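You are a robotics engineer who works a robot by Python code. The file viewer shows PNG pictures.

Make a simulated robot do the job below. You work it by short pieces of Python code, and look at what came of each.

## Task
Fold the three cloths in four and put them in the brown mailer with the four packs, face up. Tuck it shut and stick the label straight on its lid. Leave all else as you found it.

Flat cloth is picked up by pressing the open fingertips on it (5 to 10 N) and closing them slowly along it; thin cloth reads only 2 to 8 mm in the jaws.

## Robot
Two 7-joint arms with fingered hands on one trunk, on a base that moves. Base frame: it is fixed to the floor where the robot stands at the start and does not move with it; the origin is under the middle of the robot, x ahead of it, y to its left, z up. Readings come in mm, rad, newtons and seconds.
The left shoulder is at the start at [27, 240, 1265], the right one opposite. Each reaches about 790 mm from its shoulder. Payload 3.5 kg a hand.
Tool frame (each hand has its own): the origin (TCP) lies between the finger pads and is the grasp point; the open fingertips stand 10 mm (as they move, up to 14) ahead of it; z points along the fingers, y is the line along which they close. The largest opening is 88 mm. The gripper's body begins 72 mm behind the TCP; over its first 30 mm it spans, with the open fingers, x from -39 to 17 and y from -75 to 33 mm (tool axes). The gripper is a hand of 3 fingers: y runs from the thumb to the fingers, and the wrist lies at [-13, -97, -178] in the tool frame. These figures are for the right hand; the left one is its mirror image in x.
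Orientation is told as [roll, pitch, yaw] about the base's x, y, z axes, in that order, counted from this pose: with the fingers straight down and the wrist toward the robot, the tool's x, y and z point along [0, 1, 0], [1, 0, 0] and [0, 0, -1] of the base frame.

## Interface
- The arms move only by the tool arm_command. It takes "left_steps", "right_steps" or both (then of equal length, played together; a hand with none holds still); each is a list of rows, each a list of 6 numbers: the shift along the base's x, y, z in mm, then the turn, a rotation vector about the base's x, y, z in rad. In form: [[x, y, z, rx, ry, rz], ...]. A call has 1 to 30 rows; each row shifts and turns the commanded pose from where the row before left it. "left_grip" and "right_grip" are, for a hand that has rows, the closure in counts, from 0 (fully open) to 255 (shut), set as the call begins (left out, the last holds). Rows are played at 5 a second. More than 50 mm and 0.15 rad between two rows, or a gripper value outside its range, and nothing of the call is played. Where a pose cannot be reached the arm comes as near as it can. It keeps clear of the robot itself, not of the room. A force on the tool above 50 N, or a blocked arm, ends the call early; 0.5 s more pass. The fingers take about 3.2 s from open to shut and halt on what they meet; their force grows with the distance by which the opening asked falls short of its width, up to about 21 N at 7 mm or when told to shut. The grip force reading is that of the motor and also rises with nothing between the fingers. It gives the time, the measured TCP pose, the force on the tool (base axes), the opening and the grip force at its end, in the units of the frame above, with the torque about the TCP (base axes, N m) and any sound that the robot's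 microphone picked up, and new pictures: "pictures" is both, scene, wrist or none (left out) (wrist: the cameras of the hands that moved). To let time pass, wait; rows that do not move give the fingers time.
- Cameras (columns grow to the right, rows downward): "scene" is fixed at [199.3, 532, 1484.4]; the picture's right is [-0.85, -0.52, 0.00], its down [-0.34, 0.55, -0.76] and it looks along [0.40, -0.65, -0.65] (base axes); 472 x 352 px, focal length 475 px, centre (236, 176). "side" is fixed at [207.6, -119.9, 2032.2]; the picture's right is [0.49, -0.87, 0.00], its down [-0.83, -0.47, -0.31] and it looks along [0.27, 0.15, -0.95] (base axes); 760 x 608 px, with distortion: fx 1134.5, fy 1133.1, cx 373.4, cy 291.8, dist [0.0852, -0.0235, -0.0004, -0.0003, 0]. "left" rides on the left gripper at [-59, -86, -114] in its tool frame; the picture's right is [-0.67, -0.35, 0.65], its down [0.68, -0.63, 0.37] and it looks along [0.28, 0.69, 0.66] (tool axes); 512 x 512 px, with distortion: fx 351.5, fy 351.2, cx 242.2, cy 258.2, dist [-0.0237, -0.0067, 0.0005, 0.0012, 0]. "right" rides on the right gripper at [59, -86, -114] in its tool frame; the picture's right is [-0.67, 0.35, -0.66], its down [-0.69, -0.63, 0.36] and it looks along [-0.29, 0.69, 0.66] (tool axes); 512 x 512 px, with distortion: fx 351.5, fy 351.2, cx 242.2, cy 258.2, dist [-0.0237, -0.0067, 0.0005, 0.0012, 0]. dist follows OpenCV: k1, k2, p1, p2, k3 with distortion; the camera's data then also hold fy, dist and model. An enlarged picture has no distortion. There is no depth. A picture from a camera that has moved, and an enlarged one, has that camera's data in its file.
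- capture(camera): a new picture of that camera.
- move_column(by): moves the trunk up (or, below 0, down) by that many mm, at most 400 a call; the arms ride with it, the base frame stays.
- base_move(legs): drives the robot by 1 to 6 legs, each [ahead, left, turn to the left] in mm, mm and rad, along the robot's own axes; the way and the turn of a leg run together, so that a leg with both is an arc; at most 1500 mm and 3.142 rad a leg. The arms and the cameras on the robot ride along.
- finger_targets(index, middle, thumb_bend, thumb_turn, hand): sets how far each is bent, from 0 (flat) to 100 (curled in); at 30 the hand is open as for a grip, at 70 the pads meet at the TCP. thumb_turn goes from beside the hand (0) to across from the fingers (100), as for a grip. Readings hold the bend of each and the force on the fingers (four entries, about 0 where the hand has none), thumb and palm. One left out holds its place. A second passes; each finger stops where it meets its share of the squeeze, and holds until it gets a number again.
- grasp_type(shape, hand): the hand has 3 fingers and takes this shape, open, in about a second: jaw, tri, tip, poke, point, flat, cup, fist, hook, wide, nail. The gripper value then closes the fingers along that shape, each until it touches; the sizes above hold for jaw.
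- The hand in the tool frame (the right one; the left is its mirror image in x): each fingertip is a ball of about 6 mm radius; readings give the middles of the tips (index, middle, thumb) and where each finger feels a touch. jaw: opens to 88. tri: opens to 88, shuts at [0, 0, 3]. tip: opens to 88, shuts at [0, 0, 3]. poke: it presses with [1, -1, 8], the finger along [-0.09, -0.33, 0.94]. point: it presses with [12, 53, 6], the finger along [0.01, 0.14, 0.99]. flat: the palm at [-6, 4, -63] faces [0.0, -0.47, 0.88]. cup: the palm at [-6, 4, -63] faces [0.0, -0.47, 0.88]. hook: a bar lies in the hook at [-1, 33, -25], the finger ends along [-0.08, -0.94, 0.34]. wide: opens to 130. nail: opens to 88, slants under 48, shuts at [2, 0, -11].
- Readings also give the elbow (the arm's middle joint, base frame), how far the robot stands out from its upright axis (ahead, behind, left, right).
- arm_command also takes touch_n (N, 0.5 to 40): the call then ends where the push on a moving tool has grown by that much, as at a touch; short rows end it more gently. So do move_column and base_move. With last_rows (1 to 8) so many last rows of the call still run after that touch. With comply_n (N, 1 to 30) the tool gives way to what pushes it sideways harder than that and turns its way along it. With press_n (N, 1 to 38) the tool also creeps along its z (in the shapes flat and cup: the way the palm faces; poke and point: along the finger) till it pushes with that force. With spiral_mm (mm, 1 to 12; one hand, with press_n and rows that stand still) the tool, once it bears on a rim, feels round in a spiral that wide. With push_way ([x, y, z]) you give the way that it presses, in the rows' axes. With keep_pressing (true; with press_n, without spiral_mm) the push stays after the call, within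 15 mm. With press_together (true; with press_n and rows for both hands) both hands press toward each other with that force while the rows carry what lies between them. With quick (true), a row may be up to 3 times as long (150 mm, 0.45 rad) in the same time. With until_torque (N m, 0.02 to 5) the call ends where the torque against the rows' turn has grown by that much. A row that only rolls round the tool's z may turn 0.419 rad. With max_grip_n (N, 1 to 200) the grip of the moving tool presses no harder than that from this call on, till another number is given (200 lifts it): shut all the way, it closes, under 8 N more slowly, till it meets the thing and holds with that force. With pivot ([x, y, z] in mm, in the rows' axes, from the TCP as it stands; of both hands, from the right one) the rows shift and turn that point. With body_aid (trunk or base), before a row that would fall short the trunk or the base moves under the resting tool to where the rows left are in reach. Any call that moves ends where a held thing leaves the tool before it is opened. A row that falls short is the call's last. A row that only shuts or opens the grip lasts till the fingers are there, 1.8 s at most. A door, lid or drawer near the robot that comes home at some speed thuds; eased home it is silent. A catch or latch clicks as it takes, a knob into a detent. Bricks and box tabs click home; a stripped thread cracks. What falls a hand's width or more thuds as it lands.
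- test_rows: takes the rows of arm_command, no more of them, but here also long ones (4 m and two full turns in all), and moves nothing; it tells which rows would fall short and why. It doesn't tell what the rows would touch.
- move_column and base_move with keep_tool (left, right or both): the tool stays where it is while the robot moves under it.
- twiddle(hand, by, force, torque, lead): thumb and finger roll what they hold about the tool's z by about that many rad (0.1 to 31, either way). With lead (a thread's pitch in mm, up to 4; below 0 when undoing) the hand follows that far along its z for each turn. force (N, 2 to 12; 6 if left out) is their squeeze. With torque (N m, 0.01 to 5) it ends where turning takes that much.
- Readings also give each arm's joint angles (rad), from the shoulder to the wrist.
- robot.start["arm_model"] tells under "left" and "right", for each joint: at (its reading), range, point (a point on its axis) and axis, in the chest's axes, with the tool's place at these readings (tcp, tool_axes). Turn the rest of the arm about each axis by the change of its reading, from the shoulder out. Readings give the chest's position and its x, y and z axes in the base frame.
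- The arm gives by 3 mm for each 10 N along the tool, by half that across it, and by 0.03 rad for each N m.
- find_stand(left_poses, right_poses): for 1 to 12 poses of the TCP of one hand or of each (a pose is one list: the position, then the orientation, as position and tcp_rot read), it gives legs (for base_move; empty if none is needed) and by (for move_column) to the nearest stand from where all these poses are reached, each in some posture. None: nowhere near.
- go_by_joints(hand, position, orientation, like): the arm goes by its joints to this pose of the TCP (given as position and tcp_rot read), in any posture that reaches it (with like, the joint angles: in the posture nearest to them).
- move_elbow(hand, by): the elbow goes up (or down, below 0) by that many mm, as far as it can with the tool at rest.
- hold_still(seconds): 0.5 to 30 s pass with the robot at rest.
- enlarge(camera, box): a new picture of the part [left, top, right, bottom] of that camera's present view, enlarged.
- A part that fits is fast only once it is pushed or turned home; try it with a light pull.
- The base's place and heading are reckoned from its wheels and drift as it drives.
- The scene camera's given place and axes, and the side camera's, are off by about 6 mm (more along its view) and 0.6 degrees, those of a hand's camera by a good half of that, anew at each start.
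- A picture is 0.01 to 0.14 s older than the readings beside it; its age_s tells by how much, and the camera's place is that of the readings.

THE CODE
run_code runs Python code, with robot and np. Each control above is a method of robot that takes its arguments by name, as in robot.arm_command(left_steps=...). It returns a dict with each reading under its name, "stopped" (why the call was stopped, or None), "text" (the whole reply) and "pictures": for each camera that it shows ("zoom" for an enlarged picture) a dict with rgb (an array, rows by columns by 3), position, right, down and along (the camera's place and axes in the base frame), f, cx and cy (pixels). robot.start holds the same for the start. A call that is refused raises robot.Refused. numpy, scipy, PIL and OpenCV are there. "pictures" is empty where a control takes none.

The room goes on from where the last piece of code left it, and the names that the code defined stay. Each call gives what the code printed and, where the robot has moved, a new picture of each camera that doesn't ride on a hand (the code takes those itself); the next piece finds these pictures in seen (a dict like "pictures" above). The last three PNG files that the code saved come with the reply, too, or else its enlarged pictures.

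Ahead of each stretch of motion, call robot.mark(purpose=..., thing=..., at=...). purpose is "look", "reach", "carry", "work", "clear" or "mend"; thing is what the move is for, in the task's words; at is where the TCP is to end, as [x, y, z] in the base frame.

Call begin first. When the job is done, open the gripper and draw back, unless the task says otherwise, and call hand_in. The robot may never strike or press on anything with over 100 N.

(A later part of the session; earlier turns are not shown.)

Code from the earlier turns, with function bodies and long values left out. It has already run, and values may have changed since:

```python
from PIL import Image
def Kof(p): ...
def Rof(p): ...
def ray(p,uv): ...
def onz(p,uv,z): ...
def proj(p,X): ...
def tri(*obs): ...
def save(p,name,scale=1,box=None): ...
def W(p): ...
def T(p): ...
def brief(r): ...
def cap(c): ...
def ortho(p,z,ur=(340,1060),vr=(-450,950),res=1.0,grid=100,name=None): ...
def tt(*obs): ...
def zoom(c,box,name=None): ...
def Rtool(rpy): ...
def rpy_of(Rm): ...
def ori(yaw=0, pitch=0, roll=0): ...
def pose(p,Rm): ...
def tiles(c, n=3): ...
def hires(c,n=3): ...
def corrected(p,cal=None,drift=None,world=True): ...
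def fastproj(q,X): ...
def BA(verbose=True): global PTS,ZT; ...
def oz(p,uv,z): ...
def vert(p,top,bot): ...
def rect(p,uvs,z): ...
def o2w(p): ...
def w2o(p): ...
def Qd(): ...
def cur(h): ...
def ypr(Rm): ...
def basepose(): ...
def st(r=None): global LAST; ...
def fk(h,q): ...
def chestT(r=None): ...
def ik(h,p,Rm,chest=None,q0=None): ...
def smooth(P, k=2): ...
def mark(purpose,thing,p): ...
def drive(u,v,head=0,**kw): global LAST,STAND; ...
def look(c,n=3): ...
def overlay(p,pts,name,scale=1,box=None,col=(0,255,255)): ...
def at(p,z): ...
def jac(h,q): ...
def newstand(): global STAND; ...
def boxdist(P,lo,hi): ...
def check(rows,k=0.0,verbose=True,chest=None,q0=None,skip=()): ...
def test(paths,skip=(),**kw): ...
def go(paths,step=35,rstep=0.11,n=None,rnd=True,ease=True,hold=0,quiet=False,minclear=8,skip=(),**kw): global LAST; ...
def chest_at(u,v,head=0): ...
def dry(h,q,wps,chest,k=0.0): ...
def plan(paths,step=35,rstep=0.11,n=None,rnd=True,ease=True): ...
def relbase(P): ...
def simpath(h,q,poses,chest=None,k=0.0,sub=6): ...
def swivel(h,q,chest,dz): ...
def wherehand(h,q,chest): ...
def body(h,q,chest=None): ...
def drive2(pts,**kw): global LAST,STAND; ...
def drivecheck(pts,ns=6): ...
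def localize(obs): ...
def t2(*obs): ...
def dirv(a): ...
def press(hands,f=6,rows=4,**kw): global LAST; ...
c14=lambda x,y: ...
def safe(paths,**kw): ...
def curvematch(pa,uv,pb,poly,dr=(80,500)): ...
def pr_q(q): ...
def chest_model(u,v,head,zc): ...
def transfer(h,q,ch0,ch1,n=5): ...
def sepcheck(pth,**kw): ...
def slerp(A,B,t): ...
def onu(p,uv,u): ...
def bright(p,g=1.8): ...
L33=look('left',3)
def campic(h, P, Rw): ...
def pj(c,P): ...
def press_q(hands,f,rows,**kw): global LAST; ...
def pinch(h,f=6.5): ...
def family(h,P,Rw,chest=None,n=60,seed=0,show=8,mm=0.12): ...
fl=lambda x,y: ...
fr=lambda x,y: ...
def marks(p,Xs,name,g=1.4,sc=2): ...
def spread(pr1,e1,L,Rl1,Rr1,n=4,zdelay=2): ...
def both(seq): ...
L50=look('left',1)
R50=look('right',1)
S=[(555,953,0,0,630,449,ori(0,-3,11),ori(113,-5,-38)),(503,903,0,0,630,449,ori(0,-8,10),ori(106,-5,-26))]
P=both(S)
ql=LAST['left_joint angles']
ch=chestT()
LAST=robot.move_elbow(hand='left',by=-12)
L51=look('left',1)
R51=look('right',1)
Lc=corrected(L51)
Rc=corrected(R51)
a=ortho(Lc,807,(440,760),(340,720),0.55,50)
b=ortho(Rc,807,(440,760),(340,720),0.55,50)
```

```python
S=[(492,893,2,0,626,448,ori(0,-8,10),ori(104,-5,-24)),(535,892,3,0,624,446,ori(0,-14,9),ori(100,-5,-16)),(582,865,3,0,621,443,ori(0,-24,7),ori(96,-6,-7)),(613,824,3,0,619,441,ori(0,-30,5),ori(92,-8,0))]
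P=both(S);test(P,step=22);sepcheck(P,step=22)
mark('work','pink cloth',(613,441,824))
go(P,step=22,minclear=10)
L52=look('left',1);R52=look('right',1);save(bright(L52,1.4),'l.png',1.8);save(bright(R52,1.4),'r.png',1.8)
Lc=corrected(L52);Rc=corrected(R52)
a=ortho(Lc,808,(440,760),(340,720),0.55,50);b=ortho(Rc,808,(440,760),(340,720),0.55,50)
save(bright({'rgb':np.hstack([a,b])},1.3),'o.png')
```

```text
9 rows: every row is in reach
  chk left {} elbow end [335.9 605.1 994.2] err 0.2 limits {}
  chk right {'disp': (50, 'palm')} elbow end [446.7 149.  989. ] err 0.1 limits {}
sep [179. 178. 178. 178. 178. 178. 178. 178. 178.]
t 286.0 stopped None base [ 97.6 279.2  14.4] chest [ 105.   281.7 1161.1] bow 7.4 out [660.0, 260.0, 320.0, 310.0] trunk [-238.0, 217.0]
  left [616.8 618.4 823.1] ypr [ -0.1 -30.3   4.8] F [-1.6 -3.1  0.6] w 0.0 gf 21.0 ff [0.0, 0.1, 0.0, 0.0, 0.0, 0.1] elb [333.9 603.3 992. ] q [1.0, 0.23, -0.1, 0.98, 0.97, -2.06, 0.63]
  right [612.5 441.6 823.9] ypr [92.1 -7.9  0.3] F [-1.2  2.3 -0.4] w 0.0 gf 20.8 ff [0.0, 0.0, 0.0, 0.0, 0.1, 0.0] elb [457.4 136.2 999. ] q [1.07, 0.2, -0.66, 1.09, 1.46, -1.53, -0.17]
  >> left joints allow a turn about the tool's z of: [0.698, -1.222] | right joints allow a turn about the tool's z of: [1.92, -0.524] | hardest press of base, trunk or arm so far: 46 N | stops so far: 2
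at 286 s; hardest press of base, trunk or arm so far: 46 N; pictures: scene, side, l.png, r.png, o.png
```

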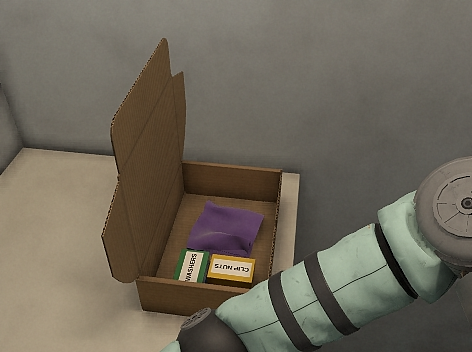

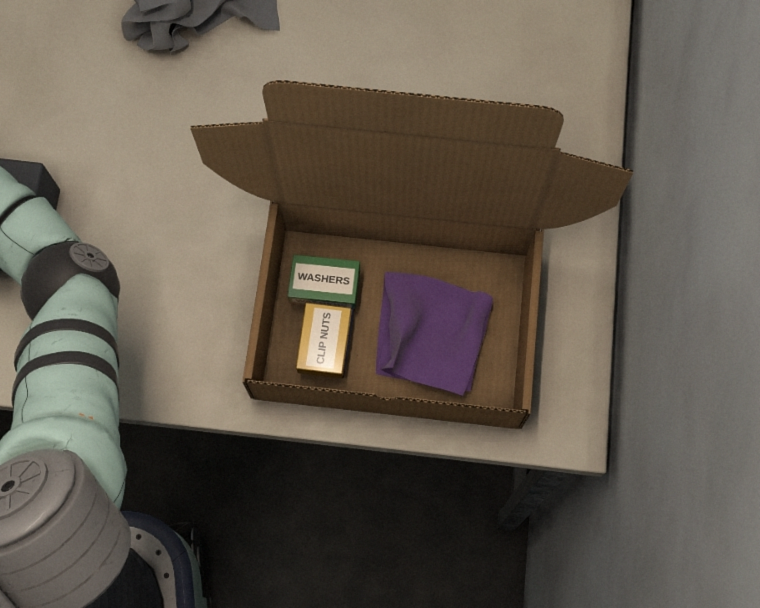

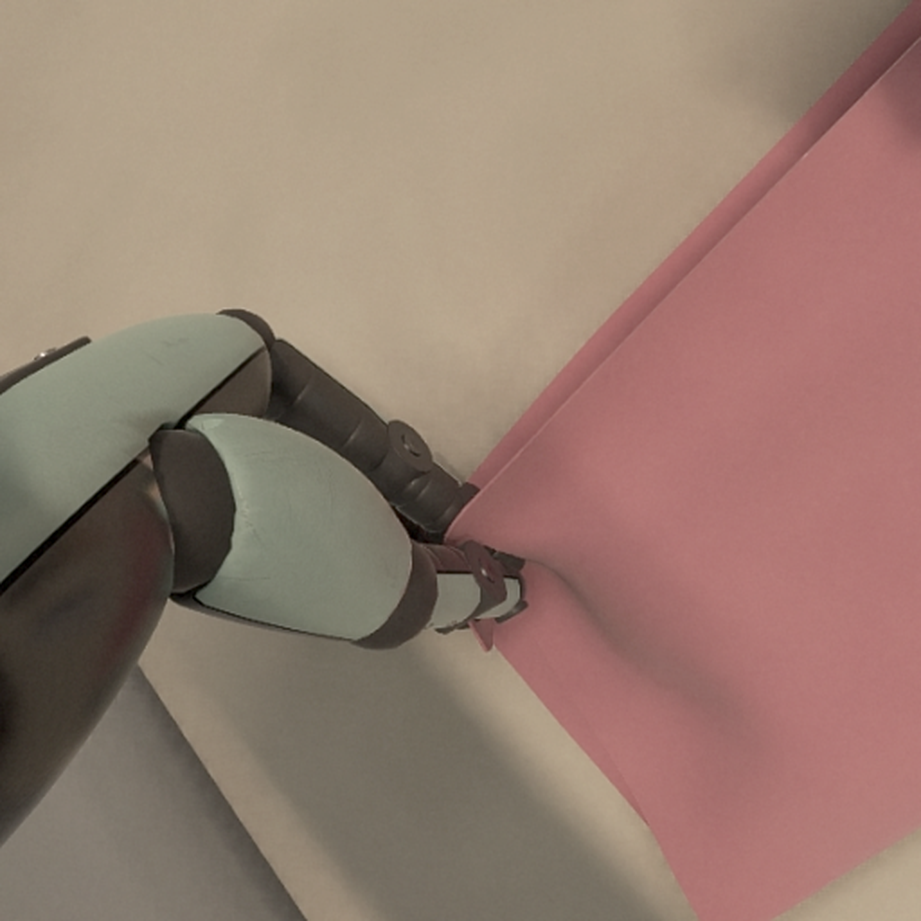

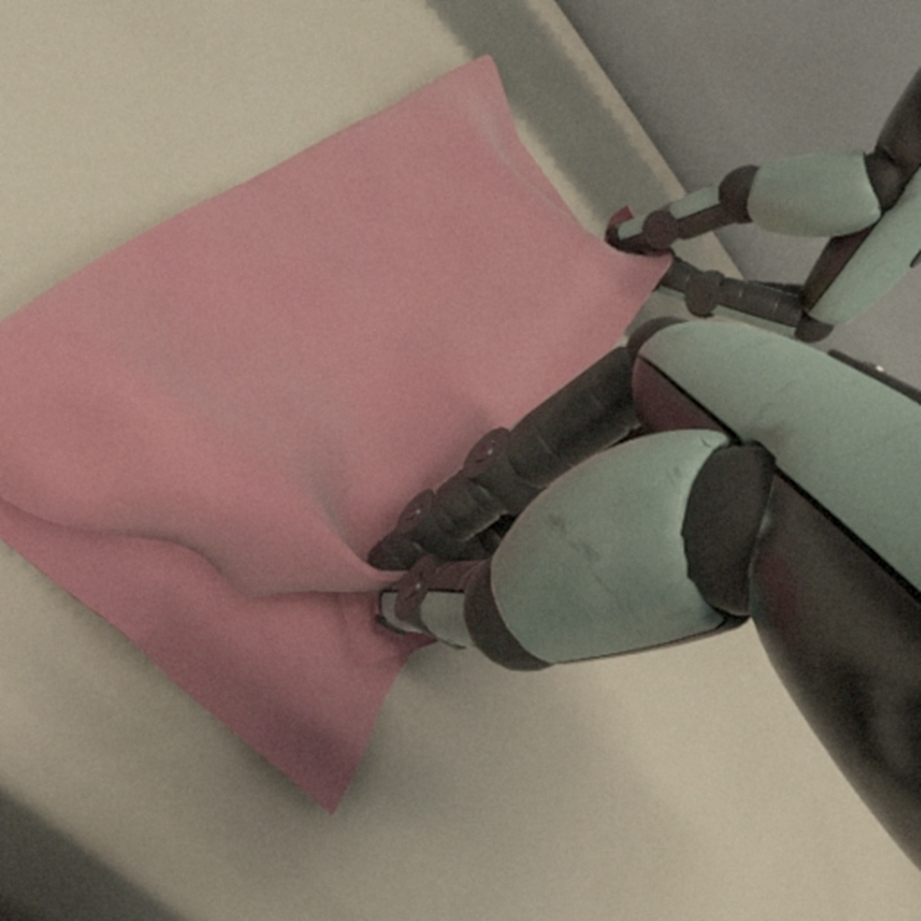

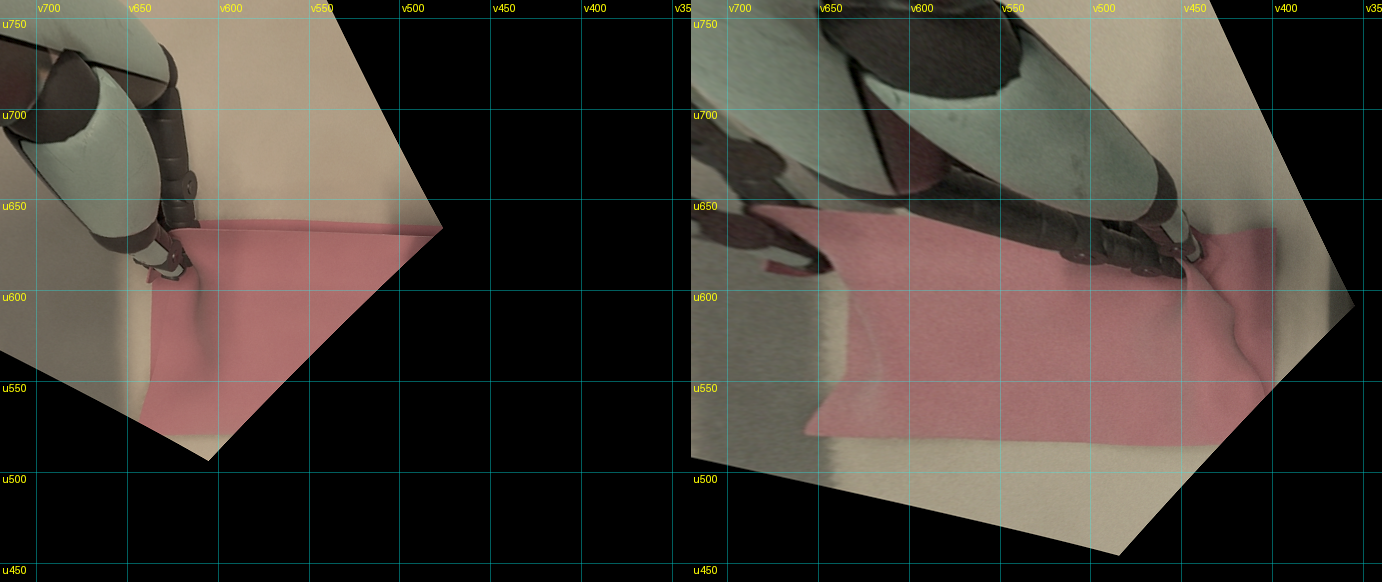

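```python
mark('clear','pink cloth',(614,424,817))
go({'left':[((620,619,823),ori(0,-30,5))],'right':[((614,438,817),ori(91,-2,0))]},n=1,quiet=True)
go({'left':[((626,619,828),ori(0,-30,5))],'right':[((615,423,817),ori(90,-1,0))]},n=5,ease=False,left_grip=195,right_grip=140,hold=1)
L53=look('left',1);R53=look('right',1);save(bright(L53,1.4),'l.png',1.8);save(bright(R53,1.4),'r.png',1.8)
Lc=corrected(L53);Rc=corrected(R53)
a=ortho(Lc,808,(440,760),(340,720),0.55,50);b=ortho(Rc,808,(440,760),(340,720),0.55,50)
save(bright({'rgb':np.hstack([a,b])},1.3),'o.png')
```

```text
t 288.2 stopped None base [ 97.6 279.2  14.4] chest [ 104.7  281.3 1161.1] bow 7.4 out [670.0, 260.0, 320.0, 330.0] trunk [-238.0, 217.0]
  left [625.9 621.2 828.6] ypr [  0.6 -29.9   5.4] F [-0.3 -0.5  0. ] w 22.4 gf 0.0 ff [0.0, 0.1, 0.0, 0.0, 0.0, 0.0] elb [ 341.5  603.4 1003. ] q [1.04, 0.24, -0.11, 0.92, 0.95, -2.02, 0.61]
  right [614.8 422.2 816.2] ypr [89.9 -1.5 -0.1] F [ 1.3  0.3 -1.6] w 39.6 gf 0.0 ff [0.1, 0.1, 0.0, 0.0, 0.0, 0.0] elb [447.7 102.3 976. ] q [0.95, 0.26, -0.62, 1.22, 1.45, -1.44, -0.22]
  >> left joints allow a turn about the tool's z of: [0.524, -1.047] | right joints allow a turn about the tool's z of: [1.92, -0.698] | hardest press of base, trunk or arm so far: 46 N | stops so far: 2
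at 288 s; hardest press of base, trunk or arm so far: 46 N; pictures: scene, side, l.png, r.png, o.png
```

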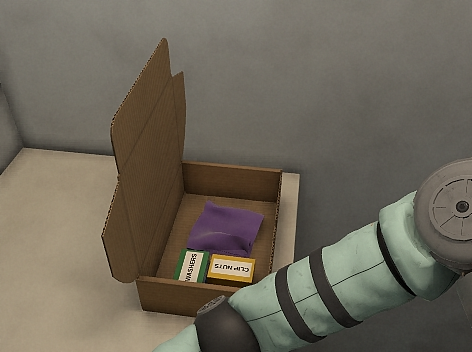

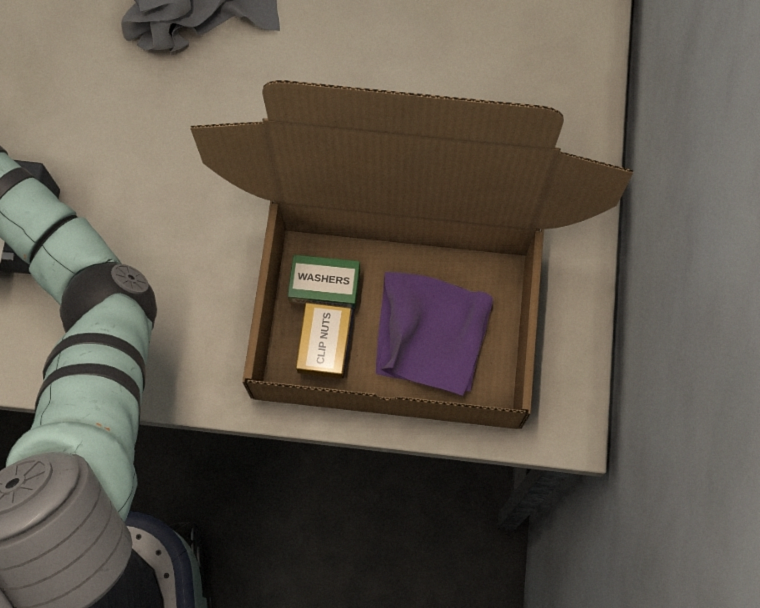

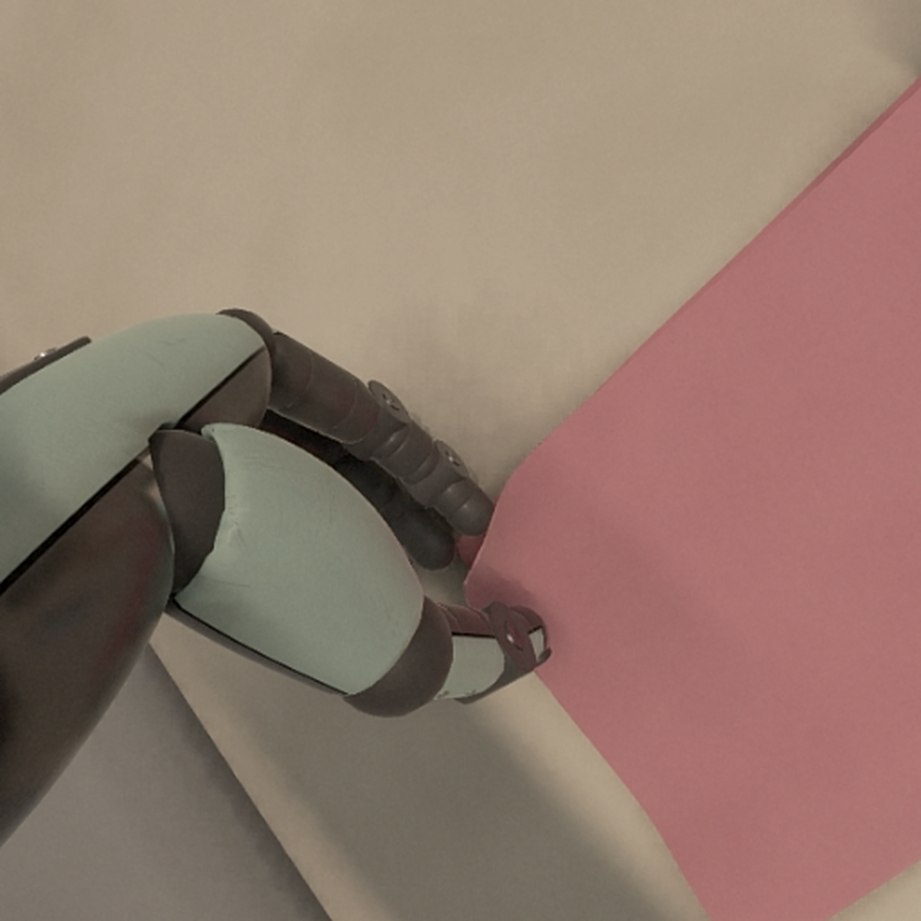

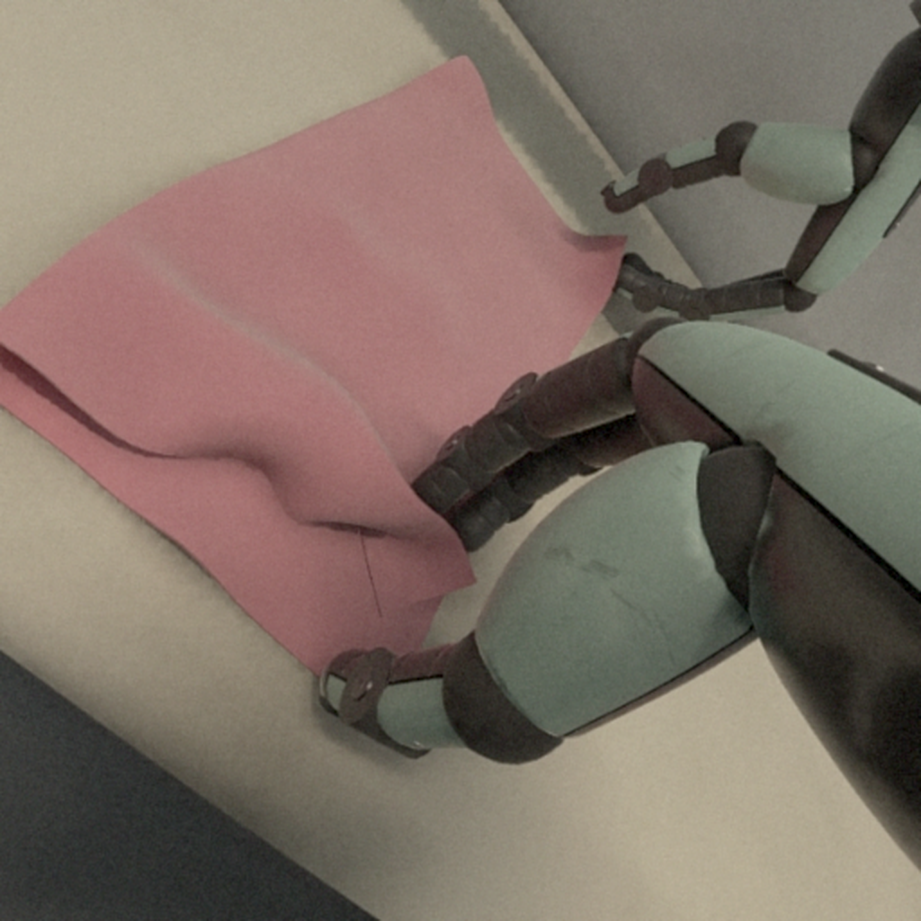

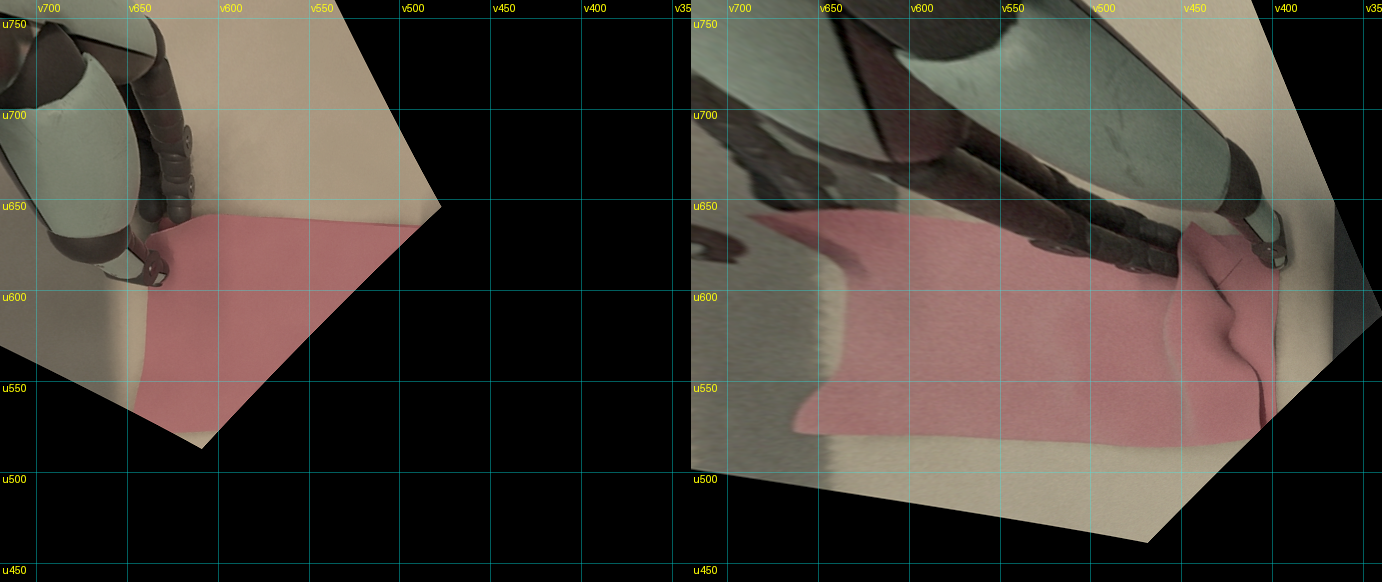

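```python
Lc=corrected(L33);ortho(Lc,807,(790,1010),(-30,230),0.27,25,'o.png')
im=np.array(Image.open('o.png'));save(bright({'rgb':im},1.8),'o.png')
z=zoom('side',[105,0,295,70]);save(bright(z,1.5),'z.png',1.5)
```

```text
at 288 s; hardest press of base, trunk or arm so far: 46 N; pictures: o.png, z.png
```

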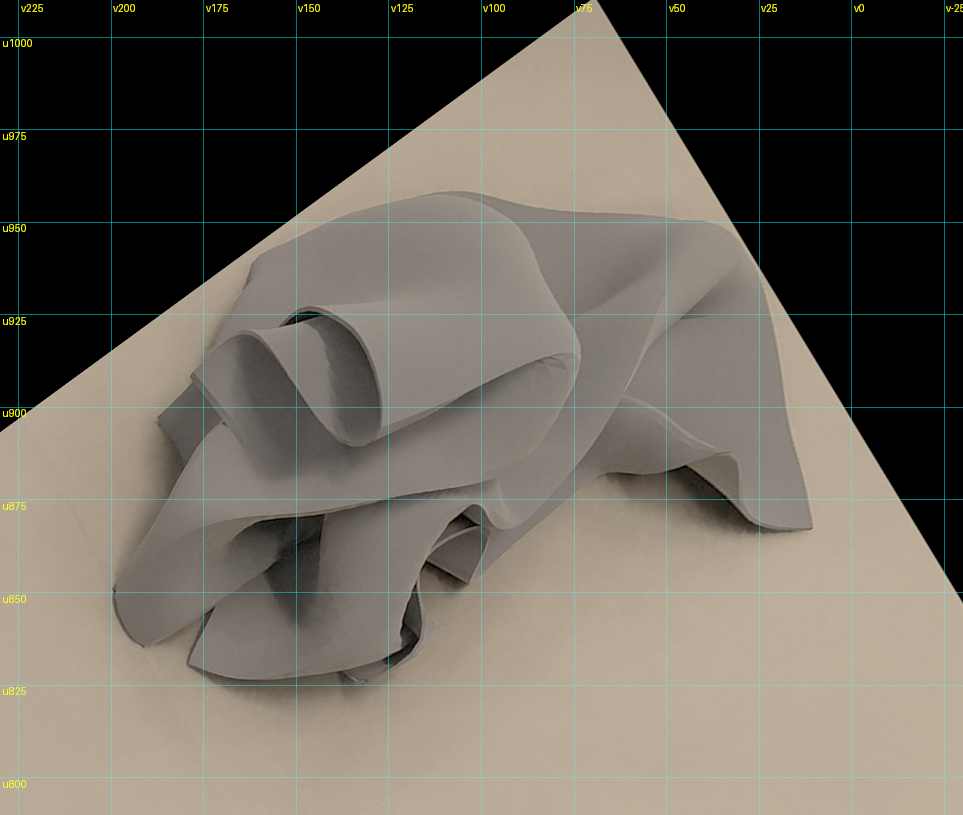

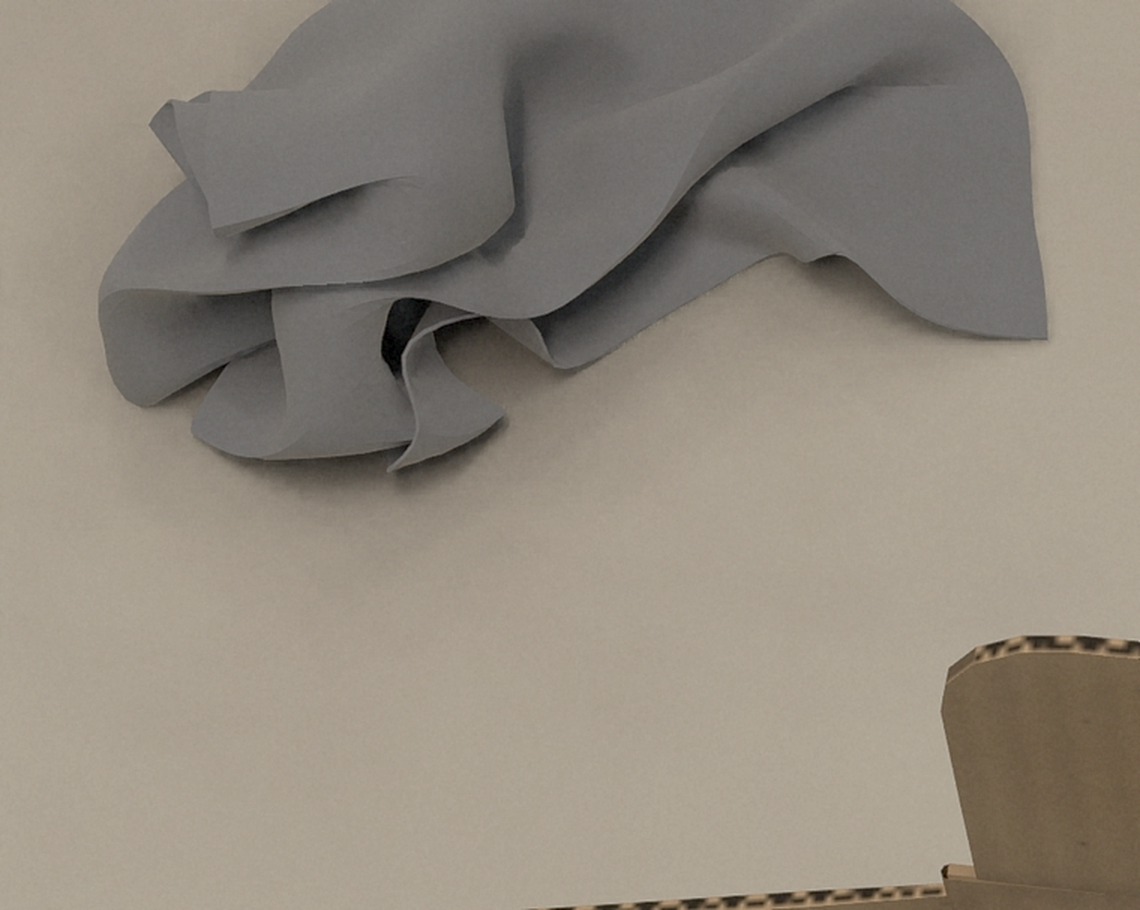

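```python
P={'left':[((638,622,845),ori(0,-28,5)),((645,625,900),ori(-3,-15,5)),((650,625,975),ori(-8,8,5))],
   'right':[((615,423,850),ori(90,0)),((600,450,885),ori(89,0)),((580,500,875),ori(88,0))]}
test(P)
mark('reach','pink cloth',(576,518,811))
go(P,minclear=25,step=30,right_grip=135,left_grip=150)
L54=look('left',1);R54=look('right',1);save(bright(L54,1.4),'l.png',1.8);save(bright(R54,1.4),'r.png',1.8)
Lc=corrected(L54);Rc=corrected(R54)
a=ortho(Lc,808,(440,760),(340,720),0.55,50);b=ortho(Rc,808,(440,760),(340,720),0.55,50)
save(bright({'rgb':np.hstack([a,b])},1.3),'o.png')
```

```text
8 rows: every row is in reach
  chk left {} elbow end [298.9 641.2 967.4] err 0.1 limits {}
  chk right {'disp': (29, 'palm')} elbow end [ 455.6  153.7 1000.9] err 0.3 limits {}
t 290.9 stopped None base [ 97.6 279.2  14.4] chest [ 104.2  281.8 1161.3] bow 7.4 out [680.0, 260.0, 360.0, 300.0] trunk [-238.0, 217.0]
  left [649.4 625.7 975. ] ypr [-8.  8.  5.] F [-0.8  0.6 -0.6] w 36.3 gf 0.0 ff [0.0, 0.1, 0.0, 0.0, 0.0, 0.1] elb [296.2 640.5 968. ] q [0.85, 0.34, 0.01, 1.63, 1.0, -1.84, 0.47]
  right [581.2 500.  875.2] ypr [88.2  0.2  0.4] F [ 1.7 -1.8 -1.9] w 41.2 gf 0.1 ff [0.0, 0.0, 0.1, 0.0, 0.0, 0.0] elb [ 461.   147.6 1010. ] q [1.12, 0.18, -0.72, 1.22, 1.44, -1.41, 0.03]
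  >> left joints allow a turn about the tool's z of: [1.745, -2.443] | right joints allow a turn about the tool's z of: [1.745, -0.698] | hardest press of base, trunk or arm so far: 46 N | stops so far: 2
at 291 s; hardest press of base, trunk or arm so far: 46 N; pictures: scene, side, l.png, r.png, o.png
```

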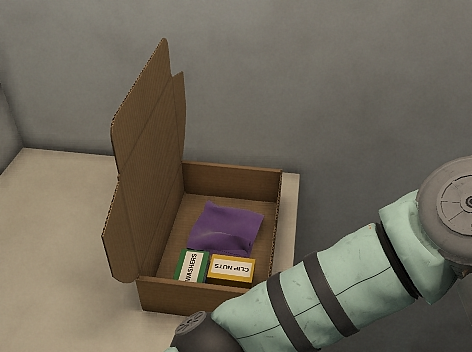

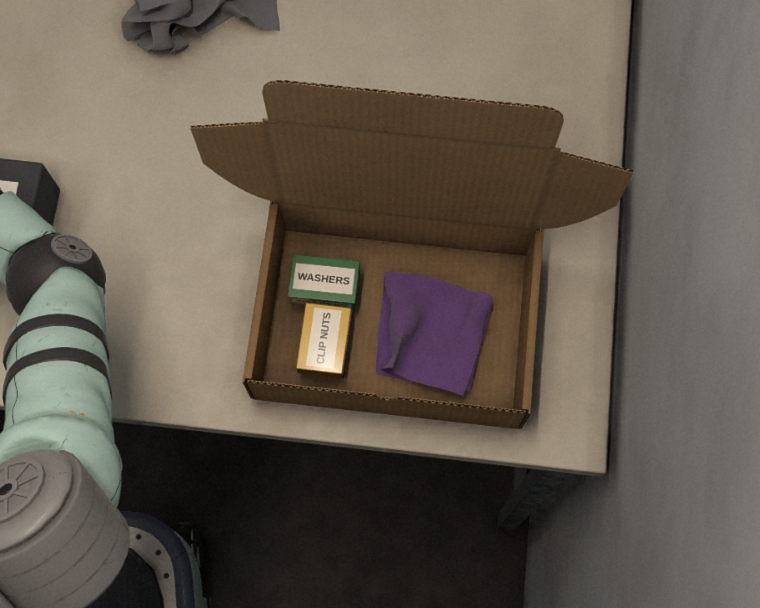

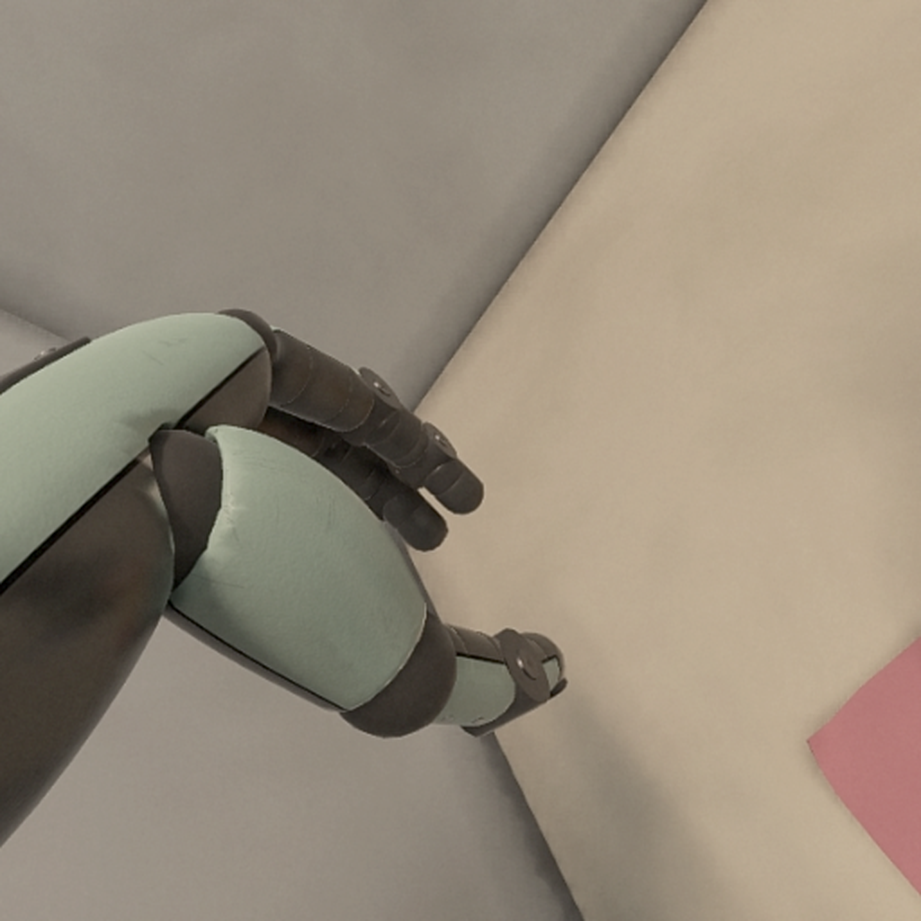

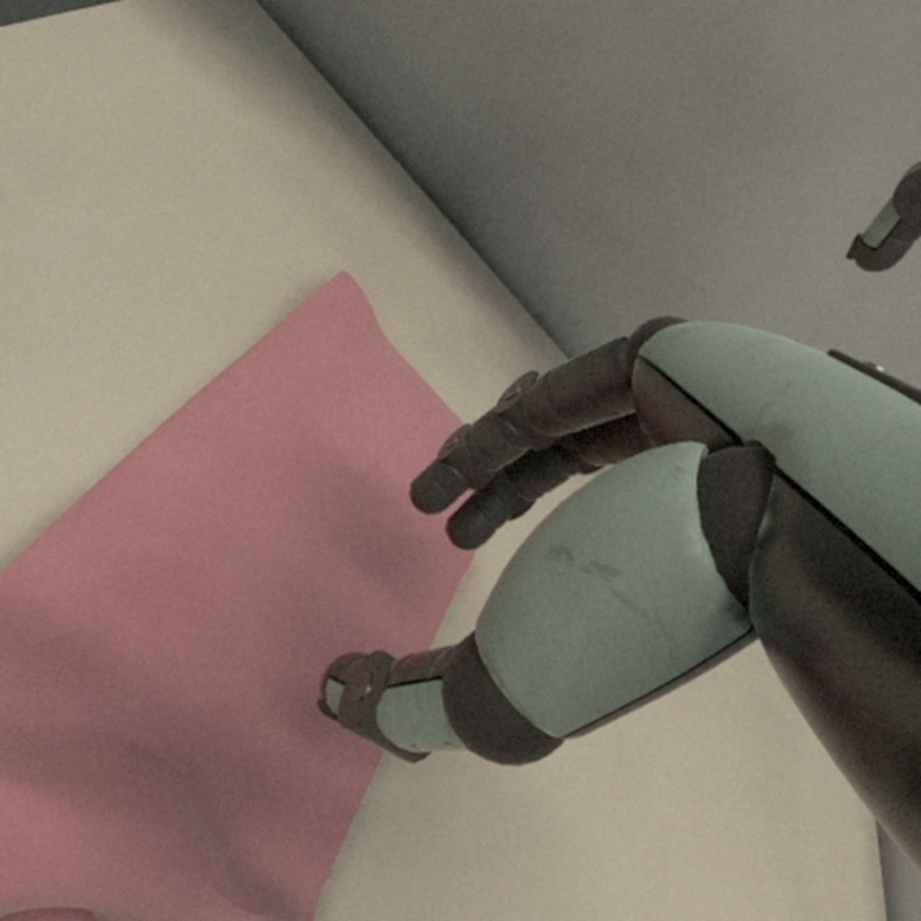

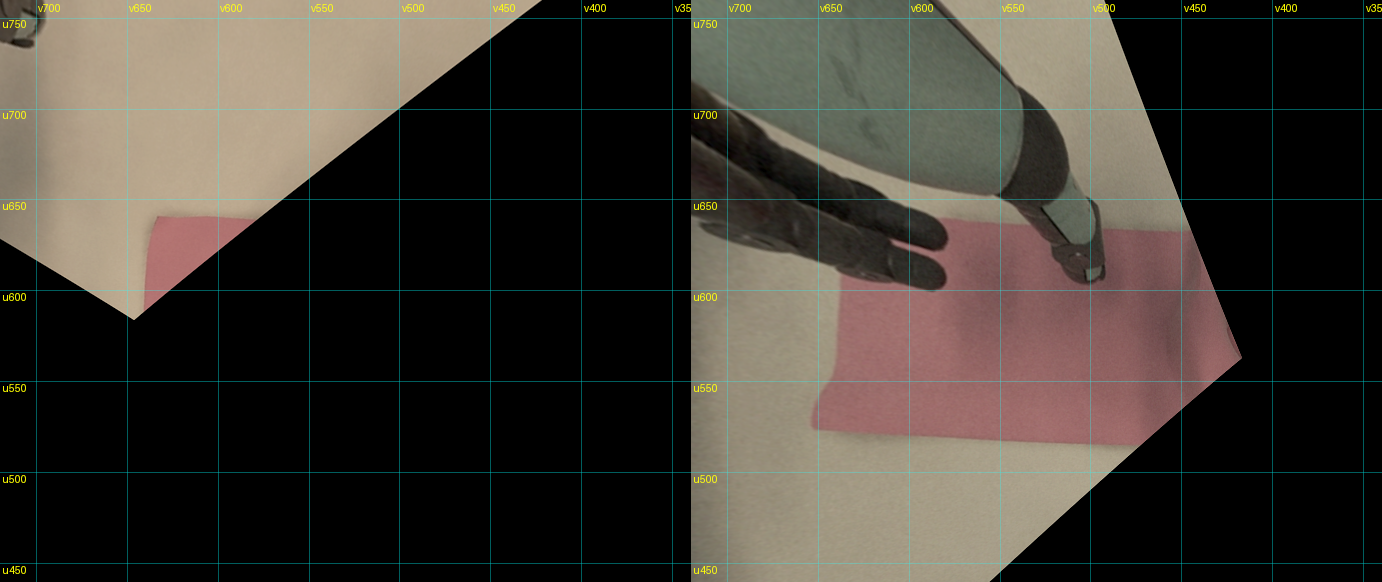

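```python
go({'right':[((576,519,845),ori(87,0)),((576,519,815),ori(87,0))]},step=25,quiet=True)
pinch('right',7)
R55=look('right',1);save(bright(R55,1.4),'r0.png',1.5)
mark('work','pink cloth',(576,515,950))
go({'right':[((576,519,870),ori(87,0)),((576,515,950),ori(85,0))]},step=25)
R56=look('right',1);save(bright(R56,1.4),'r.png',1.8)
```

```text
z [575.6 519.5 810.2] F [1.9, 0.5, 7.8] 0
t 297.3 stopped None base [ 97.6 279.2  14.4] chest [ 103.1  281.5 1161.4] bow 7.3 out [680.0, 260.0, 360.0, 300.0] trunk [-238.0, 217.0]
  left [649.  625.6 975.3] ypr [-8.  8.  5.] F [-0.5  0.8  0.2] w 36.3 gf 0.0 ff [0.0, 0.1, 0.1, 0.0, 0.0, 0.1] elb [297.1 640.1 968. ] q [0.85, 0.34, 0.01, 1.62, 1.0, -1.84, 0.47]
  right [575.4 519.5 810.9] ypr [87.2  0.2 -0.3] F [1.8 0.9 7.5] w 0.0 gf 21.2 ff [0.0, 0.0, 0.0, 0.0, 0.0, 0.1] elb [439.7 169.4 993. ] q [1.07, 0.08, -0.76, 1.03, 1.31, -1.23, -0.12]
  >> right joints allow a turn about the tool's z of: [1.396, -0.524] | hardest press of base, trunk or arm so far: 46 N | stops so far: 2
t 299.6 stopped None base [ 97.6 279.2  14.4] chest [ 104.4  281.8 1161.1] bow 7.4 out [680.0, 260.0, 360.0, 300.0] trunk [-238.0, 217.0]
  left [649.4 625.7 975.1] ypr [-8.  8.  5.] F [-0.5  0.   0.2] w 36.3 gf 0.0 ff [0.0, 0.0, 0.0, 0.0, 0.0, 0.0] elb [297.1 640.1 968. ] q [0.85, 0.34, 0.01, 1.63, 1.0, -1.84, 0.47]
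  right [576.4 514.8 946.5] ypr [84.8 -0.2  0.1] F [ 2.3 -1.5 -1.6] w 0.0 gf 20.8 ff [0.1, 0.0, 0.1, 0.1, 0.0, 0.0] elb [ 481.5  155.4 1053. ] q [1.27, 0.22, -0.76, 1.29, 1.51, -1.49, 0.26]
  >> right joints allow a turn about the tool's z of: [1.571, -0.873] | hardest press of base, trunk or arm so far: 46 N | stops so far: 2
at 300 s; hardest press of base, trunk or arm so far: 46 N; pictures: scene, side, r0.png, r.png
```

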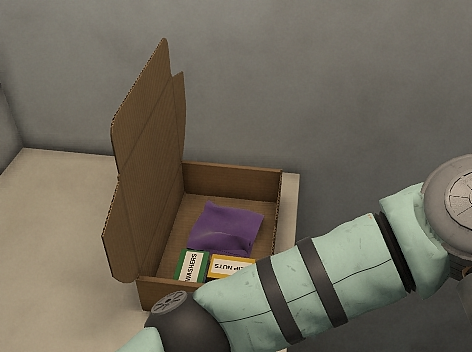

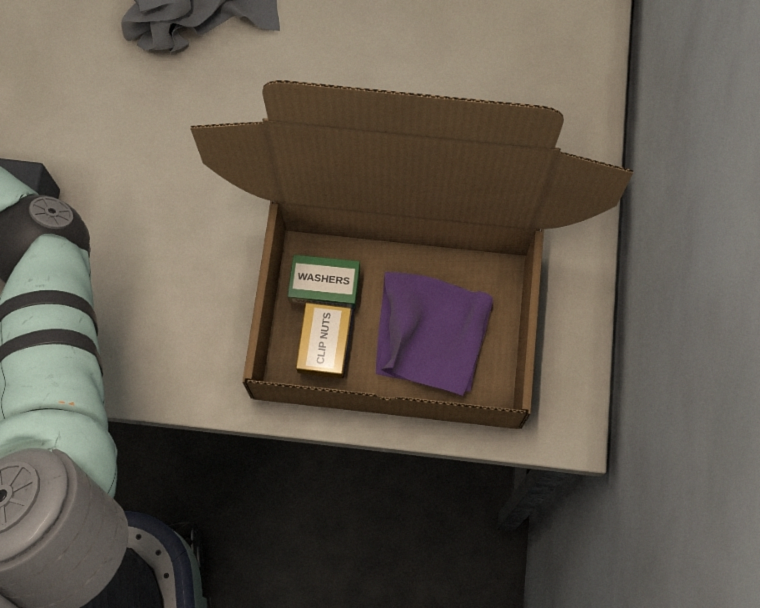

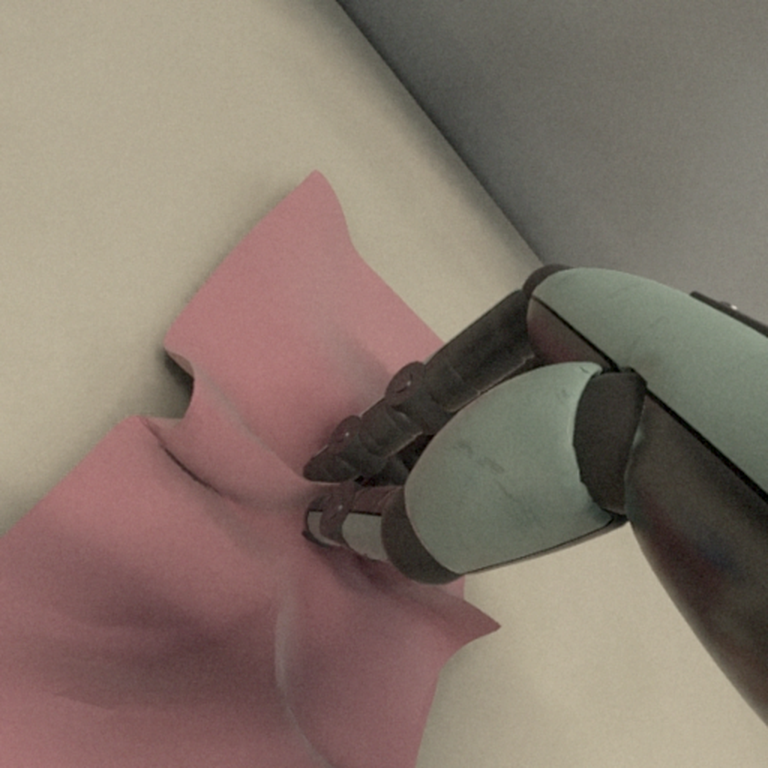

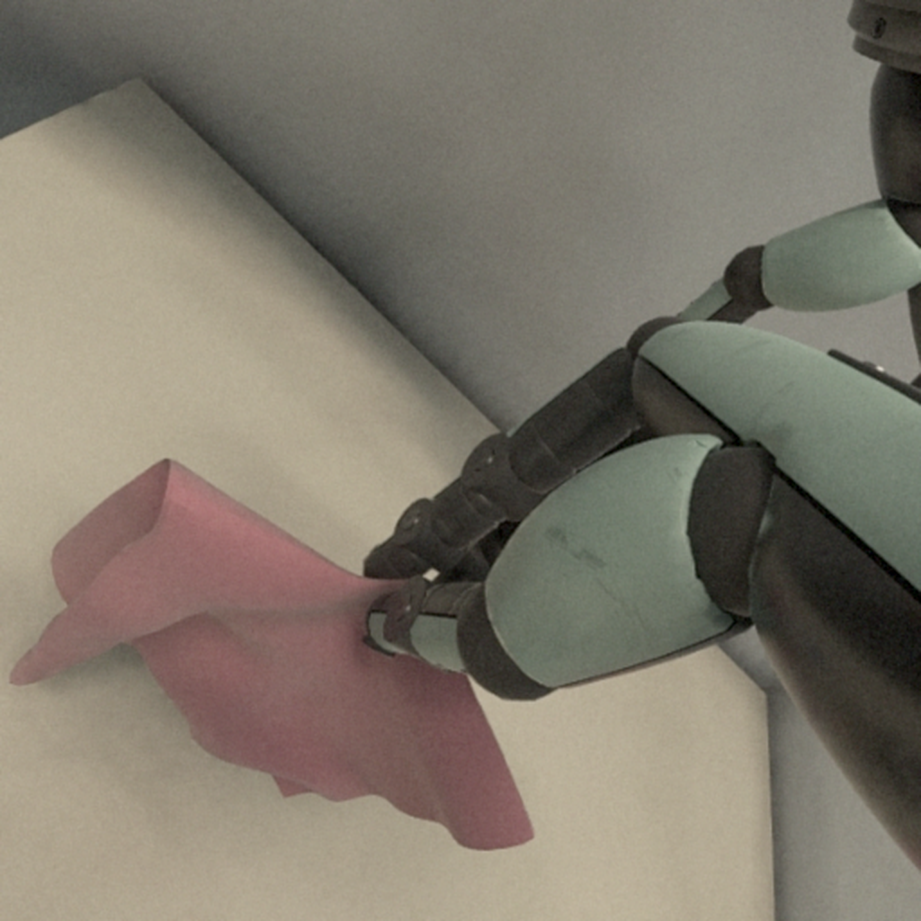

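```python
qr=LAST['right_joint angles'];ql=LAST['left_joint angles'];ch=chestT()
q=dry('right',qr,[((570,480,1015),ori(60,0))],ch)
LAY=[((480,60,1018),ori(12,-8)),((410,-150,1012),ori(3,-17)),((380,-213,940),ori(0,-20)),((470,-213,905),ori(0,-16)),((548,-215,835),ori(0,-10))]
for B in [(140,240,-22),(130,260,-25),(120,250,-22)]:
    cb=chest_at(*B);print(B);wherehand('right',q,cb);wherehand('left',ql,cb)
    q2=dry('right',q,LAY,cb);print(np.round(q2,2))
    q3=dry('left',ql,[((790,160,900),ori(-70,0,30)),((830,132,825),ori(-90,0,40))],cb);print(np.round(q3,2))
```

```text
right {} elbows [[503.0, 126.0, 1083.0]] err 0.0 lim {}
(140, 240, -22)
    right tcp [ 639.4  121.6 1015. ] ypr [23.6  0.  -0. ] elbow [ 375.8 -124.2 1083.4]
    left tcp [787.9 192.  976.6] ypr [-44.5   7.9   5. ] elbow [516.3 412.2 966.9]
  right {'wallR': (56, 'upper'), 'box': (8, 'palm'), 'lid': (10, 'palm'), 'wingL': (50, 'palm')} elbows [[315.0, -221.0, 1115.0], [130.0, -304.0, 1135.0], [74.0, -299.0, 1108.0], [149.0, -282.0, 1052.0], [198.0, -242.0, 1000.0]] err 0.0 lim {}
[ 0.7  0.8 -0.5  1.6  1.4 -1.5  0.6]
  left {'table': (49, 'cam'), 'disp': (32, 'cam')} elbows [[507.0, 425.0, 955.0], [515.0, 425.0, 965.0]] err 0.0 lim {}
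[ 0.8  0.4 -0.4  1.2  0.9 -0.9 -0.8]
(130, 260, -25)
    right tcp [ 622.5  115.7 1015. ] ypr [20.6  0.  -0. ] elbow [ 346.4 -116.  1083.4]
    left tcp [774.5 178.2 976.6] ypr [-47.5   7.9   5. ] elbow [514.8 412.3 966.9]
  right {'box': (8, 'palm'), 'lid': (10, 'palm'), 'wingL': (50, 'palm')} elbows [[285.0, -204.0, 1108.0], [121.0, -279.0, 1125.0], [71.0, -275.0, 1093.0], [146.0, -254.0, 1046.0], [198.0, -212.0, 1004.0]] err 0.0 lim {}
[ 0.8  0.7 -0.5  1.4  1.4 -1.5  0.5]
  left {'table': (49, 'cam'), 'disp': (32, 'cam')} elbows [[509.0, 428.0, 958.0], [518.0, 428.0, 969.0]] err 0.0 lim {}
[ 0.8  0.4 -0.4  1.1  0.9 -0.9 -0.8]
(120, 250, -22)
    right tcp [ 619.4  131.6 1015. ] ypr [23.6  0.  -0. ] elbow [ 355.8 -114.2 1083.4]
    left tcp [767.9 202.  976.6] ypr [-44.5   7.9   5. ] elbow [496.3 422.2 966.9]
  right {'box': (8, 'palm'), 'lid': (10, 'palm'), 'wingL': (58, 'palm')} elbows [[294.0, -210.0, 1110.0], [125.0, -292.0, 1129.0], [72.0, -289.0, 1100.0], [147.0, -268.0, 1050.0], [197.0, -226.0, 1004.0]] err 0.0 lim {}
[ 0.8  0.8 -0.5  1.4  1.4 -1.5  0.5]
  left {'table': (49, 'cam'), 'disp': (32, 'cam')} elbows [[497.0, 422.0, 967.0], [506.0, 414.0, 980.0]] err 0.1 lim {}
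[ 0.9  0.4 -0.4  1.   1.  -0.8 -0.9]
at 300 s; hardest press of base, trunk or arm so far: 46 N; pictures: none, as the robot has not moved
```

```python
mark('carry','pink cloth',(548,-215,835))
go({'right':[((555,488,1018),ori(62,0))]},step=30,minclear=25)
B2=(125,255,-23)
c=drivecheck([B2])
if c>25:
    drive2([B2])
    R57=look('right',1);L57=look('left',3);save(bright(R57,1.4),'r.png',1.5);save(bright(L57,1.5),'l.png',.8)
```

```text
t 301.6 stopped None base [ 97.6 279.2  14.4] chest [ 104.3  281.8 1161.1] bow 7.4 out [680.0, 260.0, 360.0, 310.0] trunk [-238.0, 217.0]
  left [649.5 625.7 975. ] ypr [-8.   8.   4.9] F [-0.4 -0.   0.2] w 36.3 gf 0.1 ff [0.0, 0.0, 0.1, 0.0, 0.0, 0.0] elb [297.1 640.1 968. ] q [0.85, 0.34, 0.01, 1.63, 1.0, -1.84, 0.47]
  right [ 554.3  487.8 1018. ] ypr [61.9 -0.   0. ] F [ 0.7 -0.2 -3.8] w 0.0 gf 20.9 ff [0.0, 0.0, 0.0, 0.0, 0.0, 0.1] elb [ 501.3  130.  1088. ] q [1.35, 0.35, -0.81, 1.63, 1.46, -1.72, 1.01]
  >> right joints allow a turn about the tool's z of: [1.571, -1.745] | hardest press of base, trunk or arm so far: 46 N | stops so far: 2
drive {'disp': (52, 'left', 'upper')}
t 304.2 stopped None base [117.6 256.4 -22.1] chest [ 131.8  250.  1161.1] bow 7.4 out [680.0, 250.0, 360.0, 320.0] trunk [-238.0, 217.0]
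  left [774.3 205.3 974.5] ypr [-44.4   8.    5. ] F [-0.6 -0.3 -0.4] w 36.3 gf 0.1 ff [0.0, 0.0, 0.0, 0.0, 0.0, 0.0] elb [498.9 426.2 967. ] q [0.85, 0.34, 0.01, 1.63, 1.0, -1.84, 0.47]
  right [ 616.6  150.3 1017.7] ypr [25.8 -0.1  0. ] F [ 0.6 -1.4 -2.8] w 0.0 gf 20.8 ff [0.0, 0.1, 0.0, 0.0, 0.0, 0.1] elb [ 361.7 -106.7 1088. ] q [1.35, 0.35, -0.81, 1.63, 1.46, -1.72, 1.01]
  >> hardest press of base, trunk or arm so far: 46 N | stops so far: 2
at 305 s; hardest press of base, trunk or arm so far: 46 N; pictures: scene, side, r.png, l.png
```

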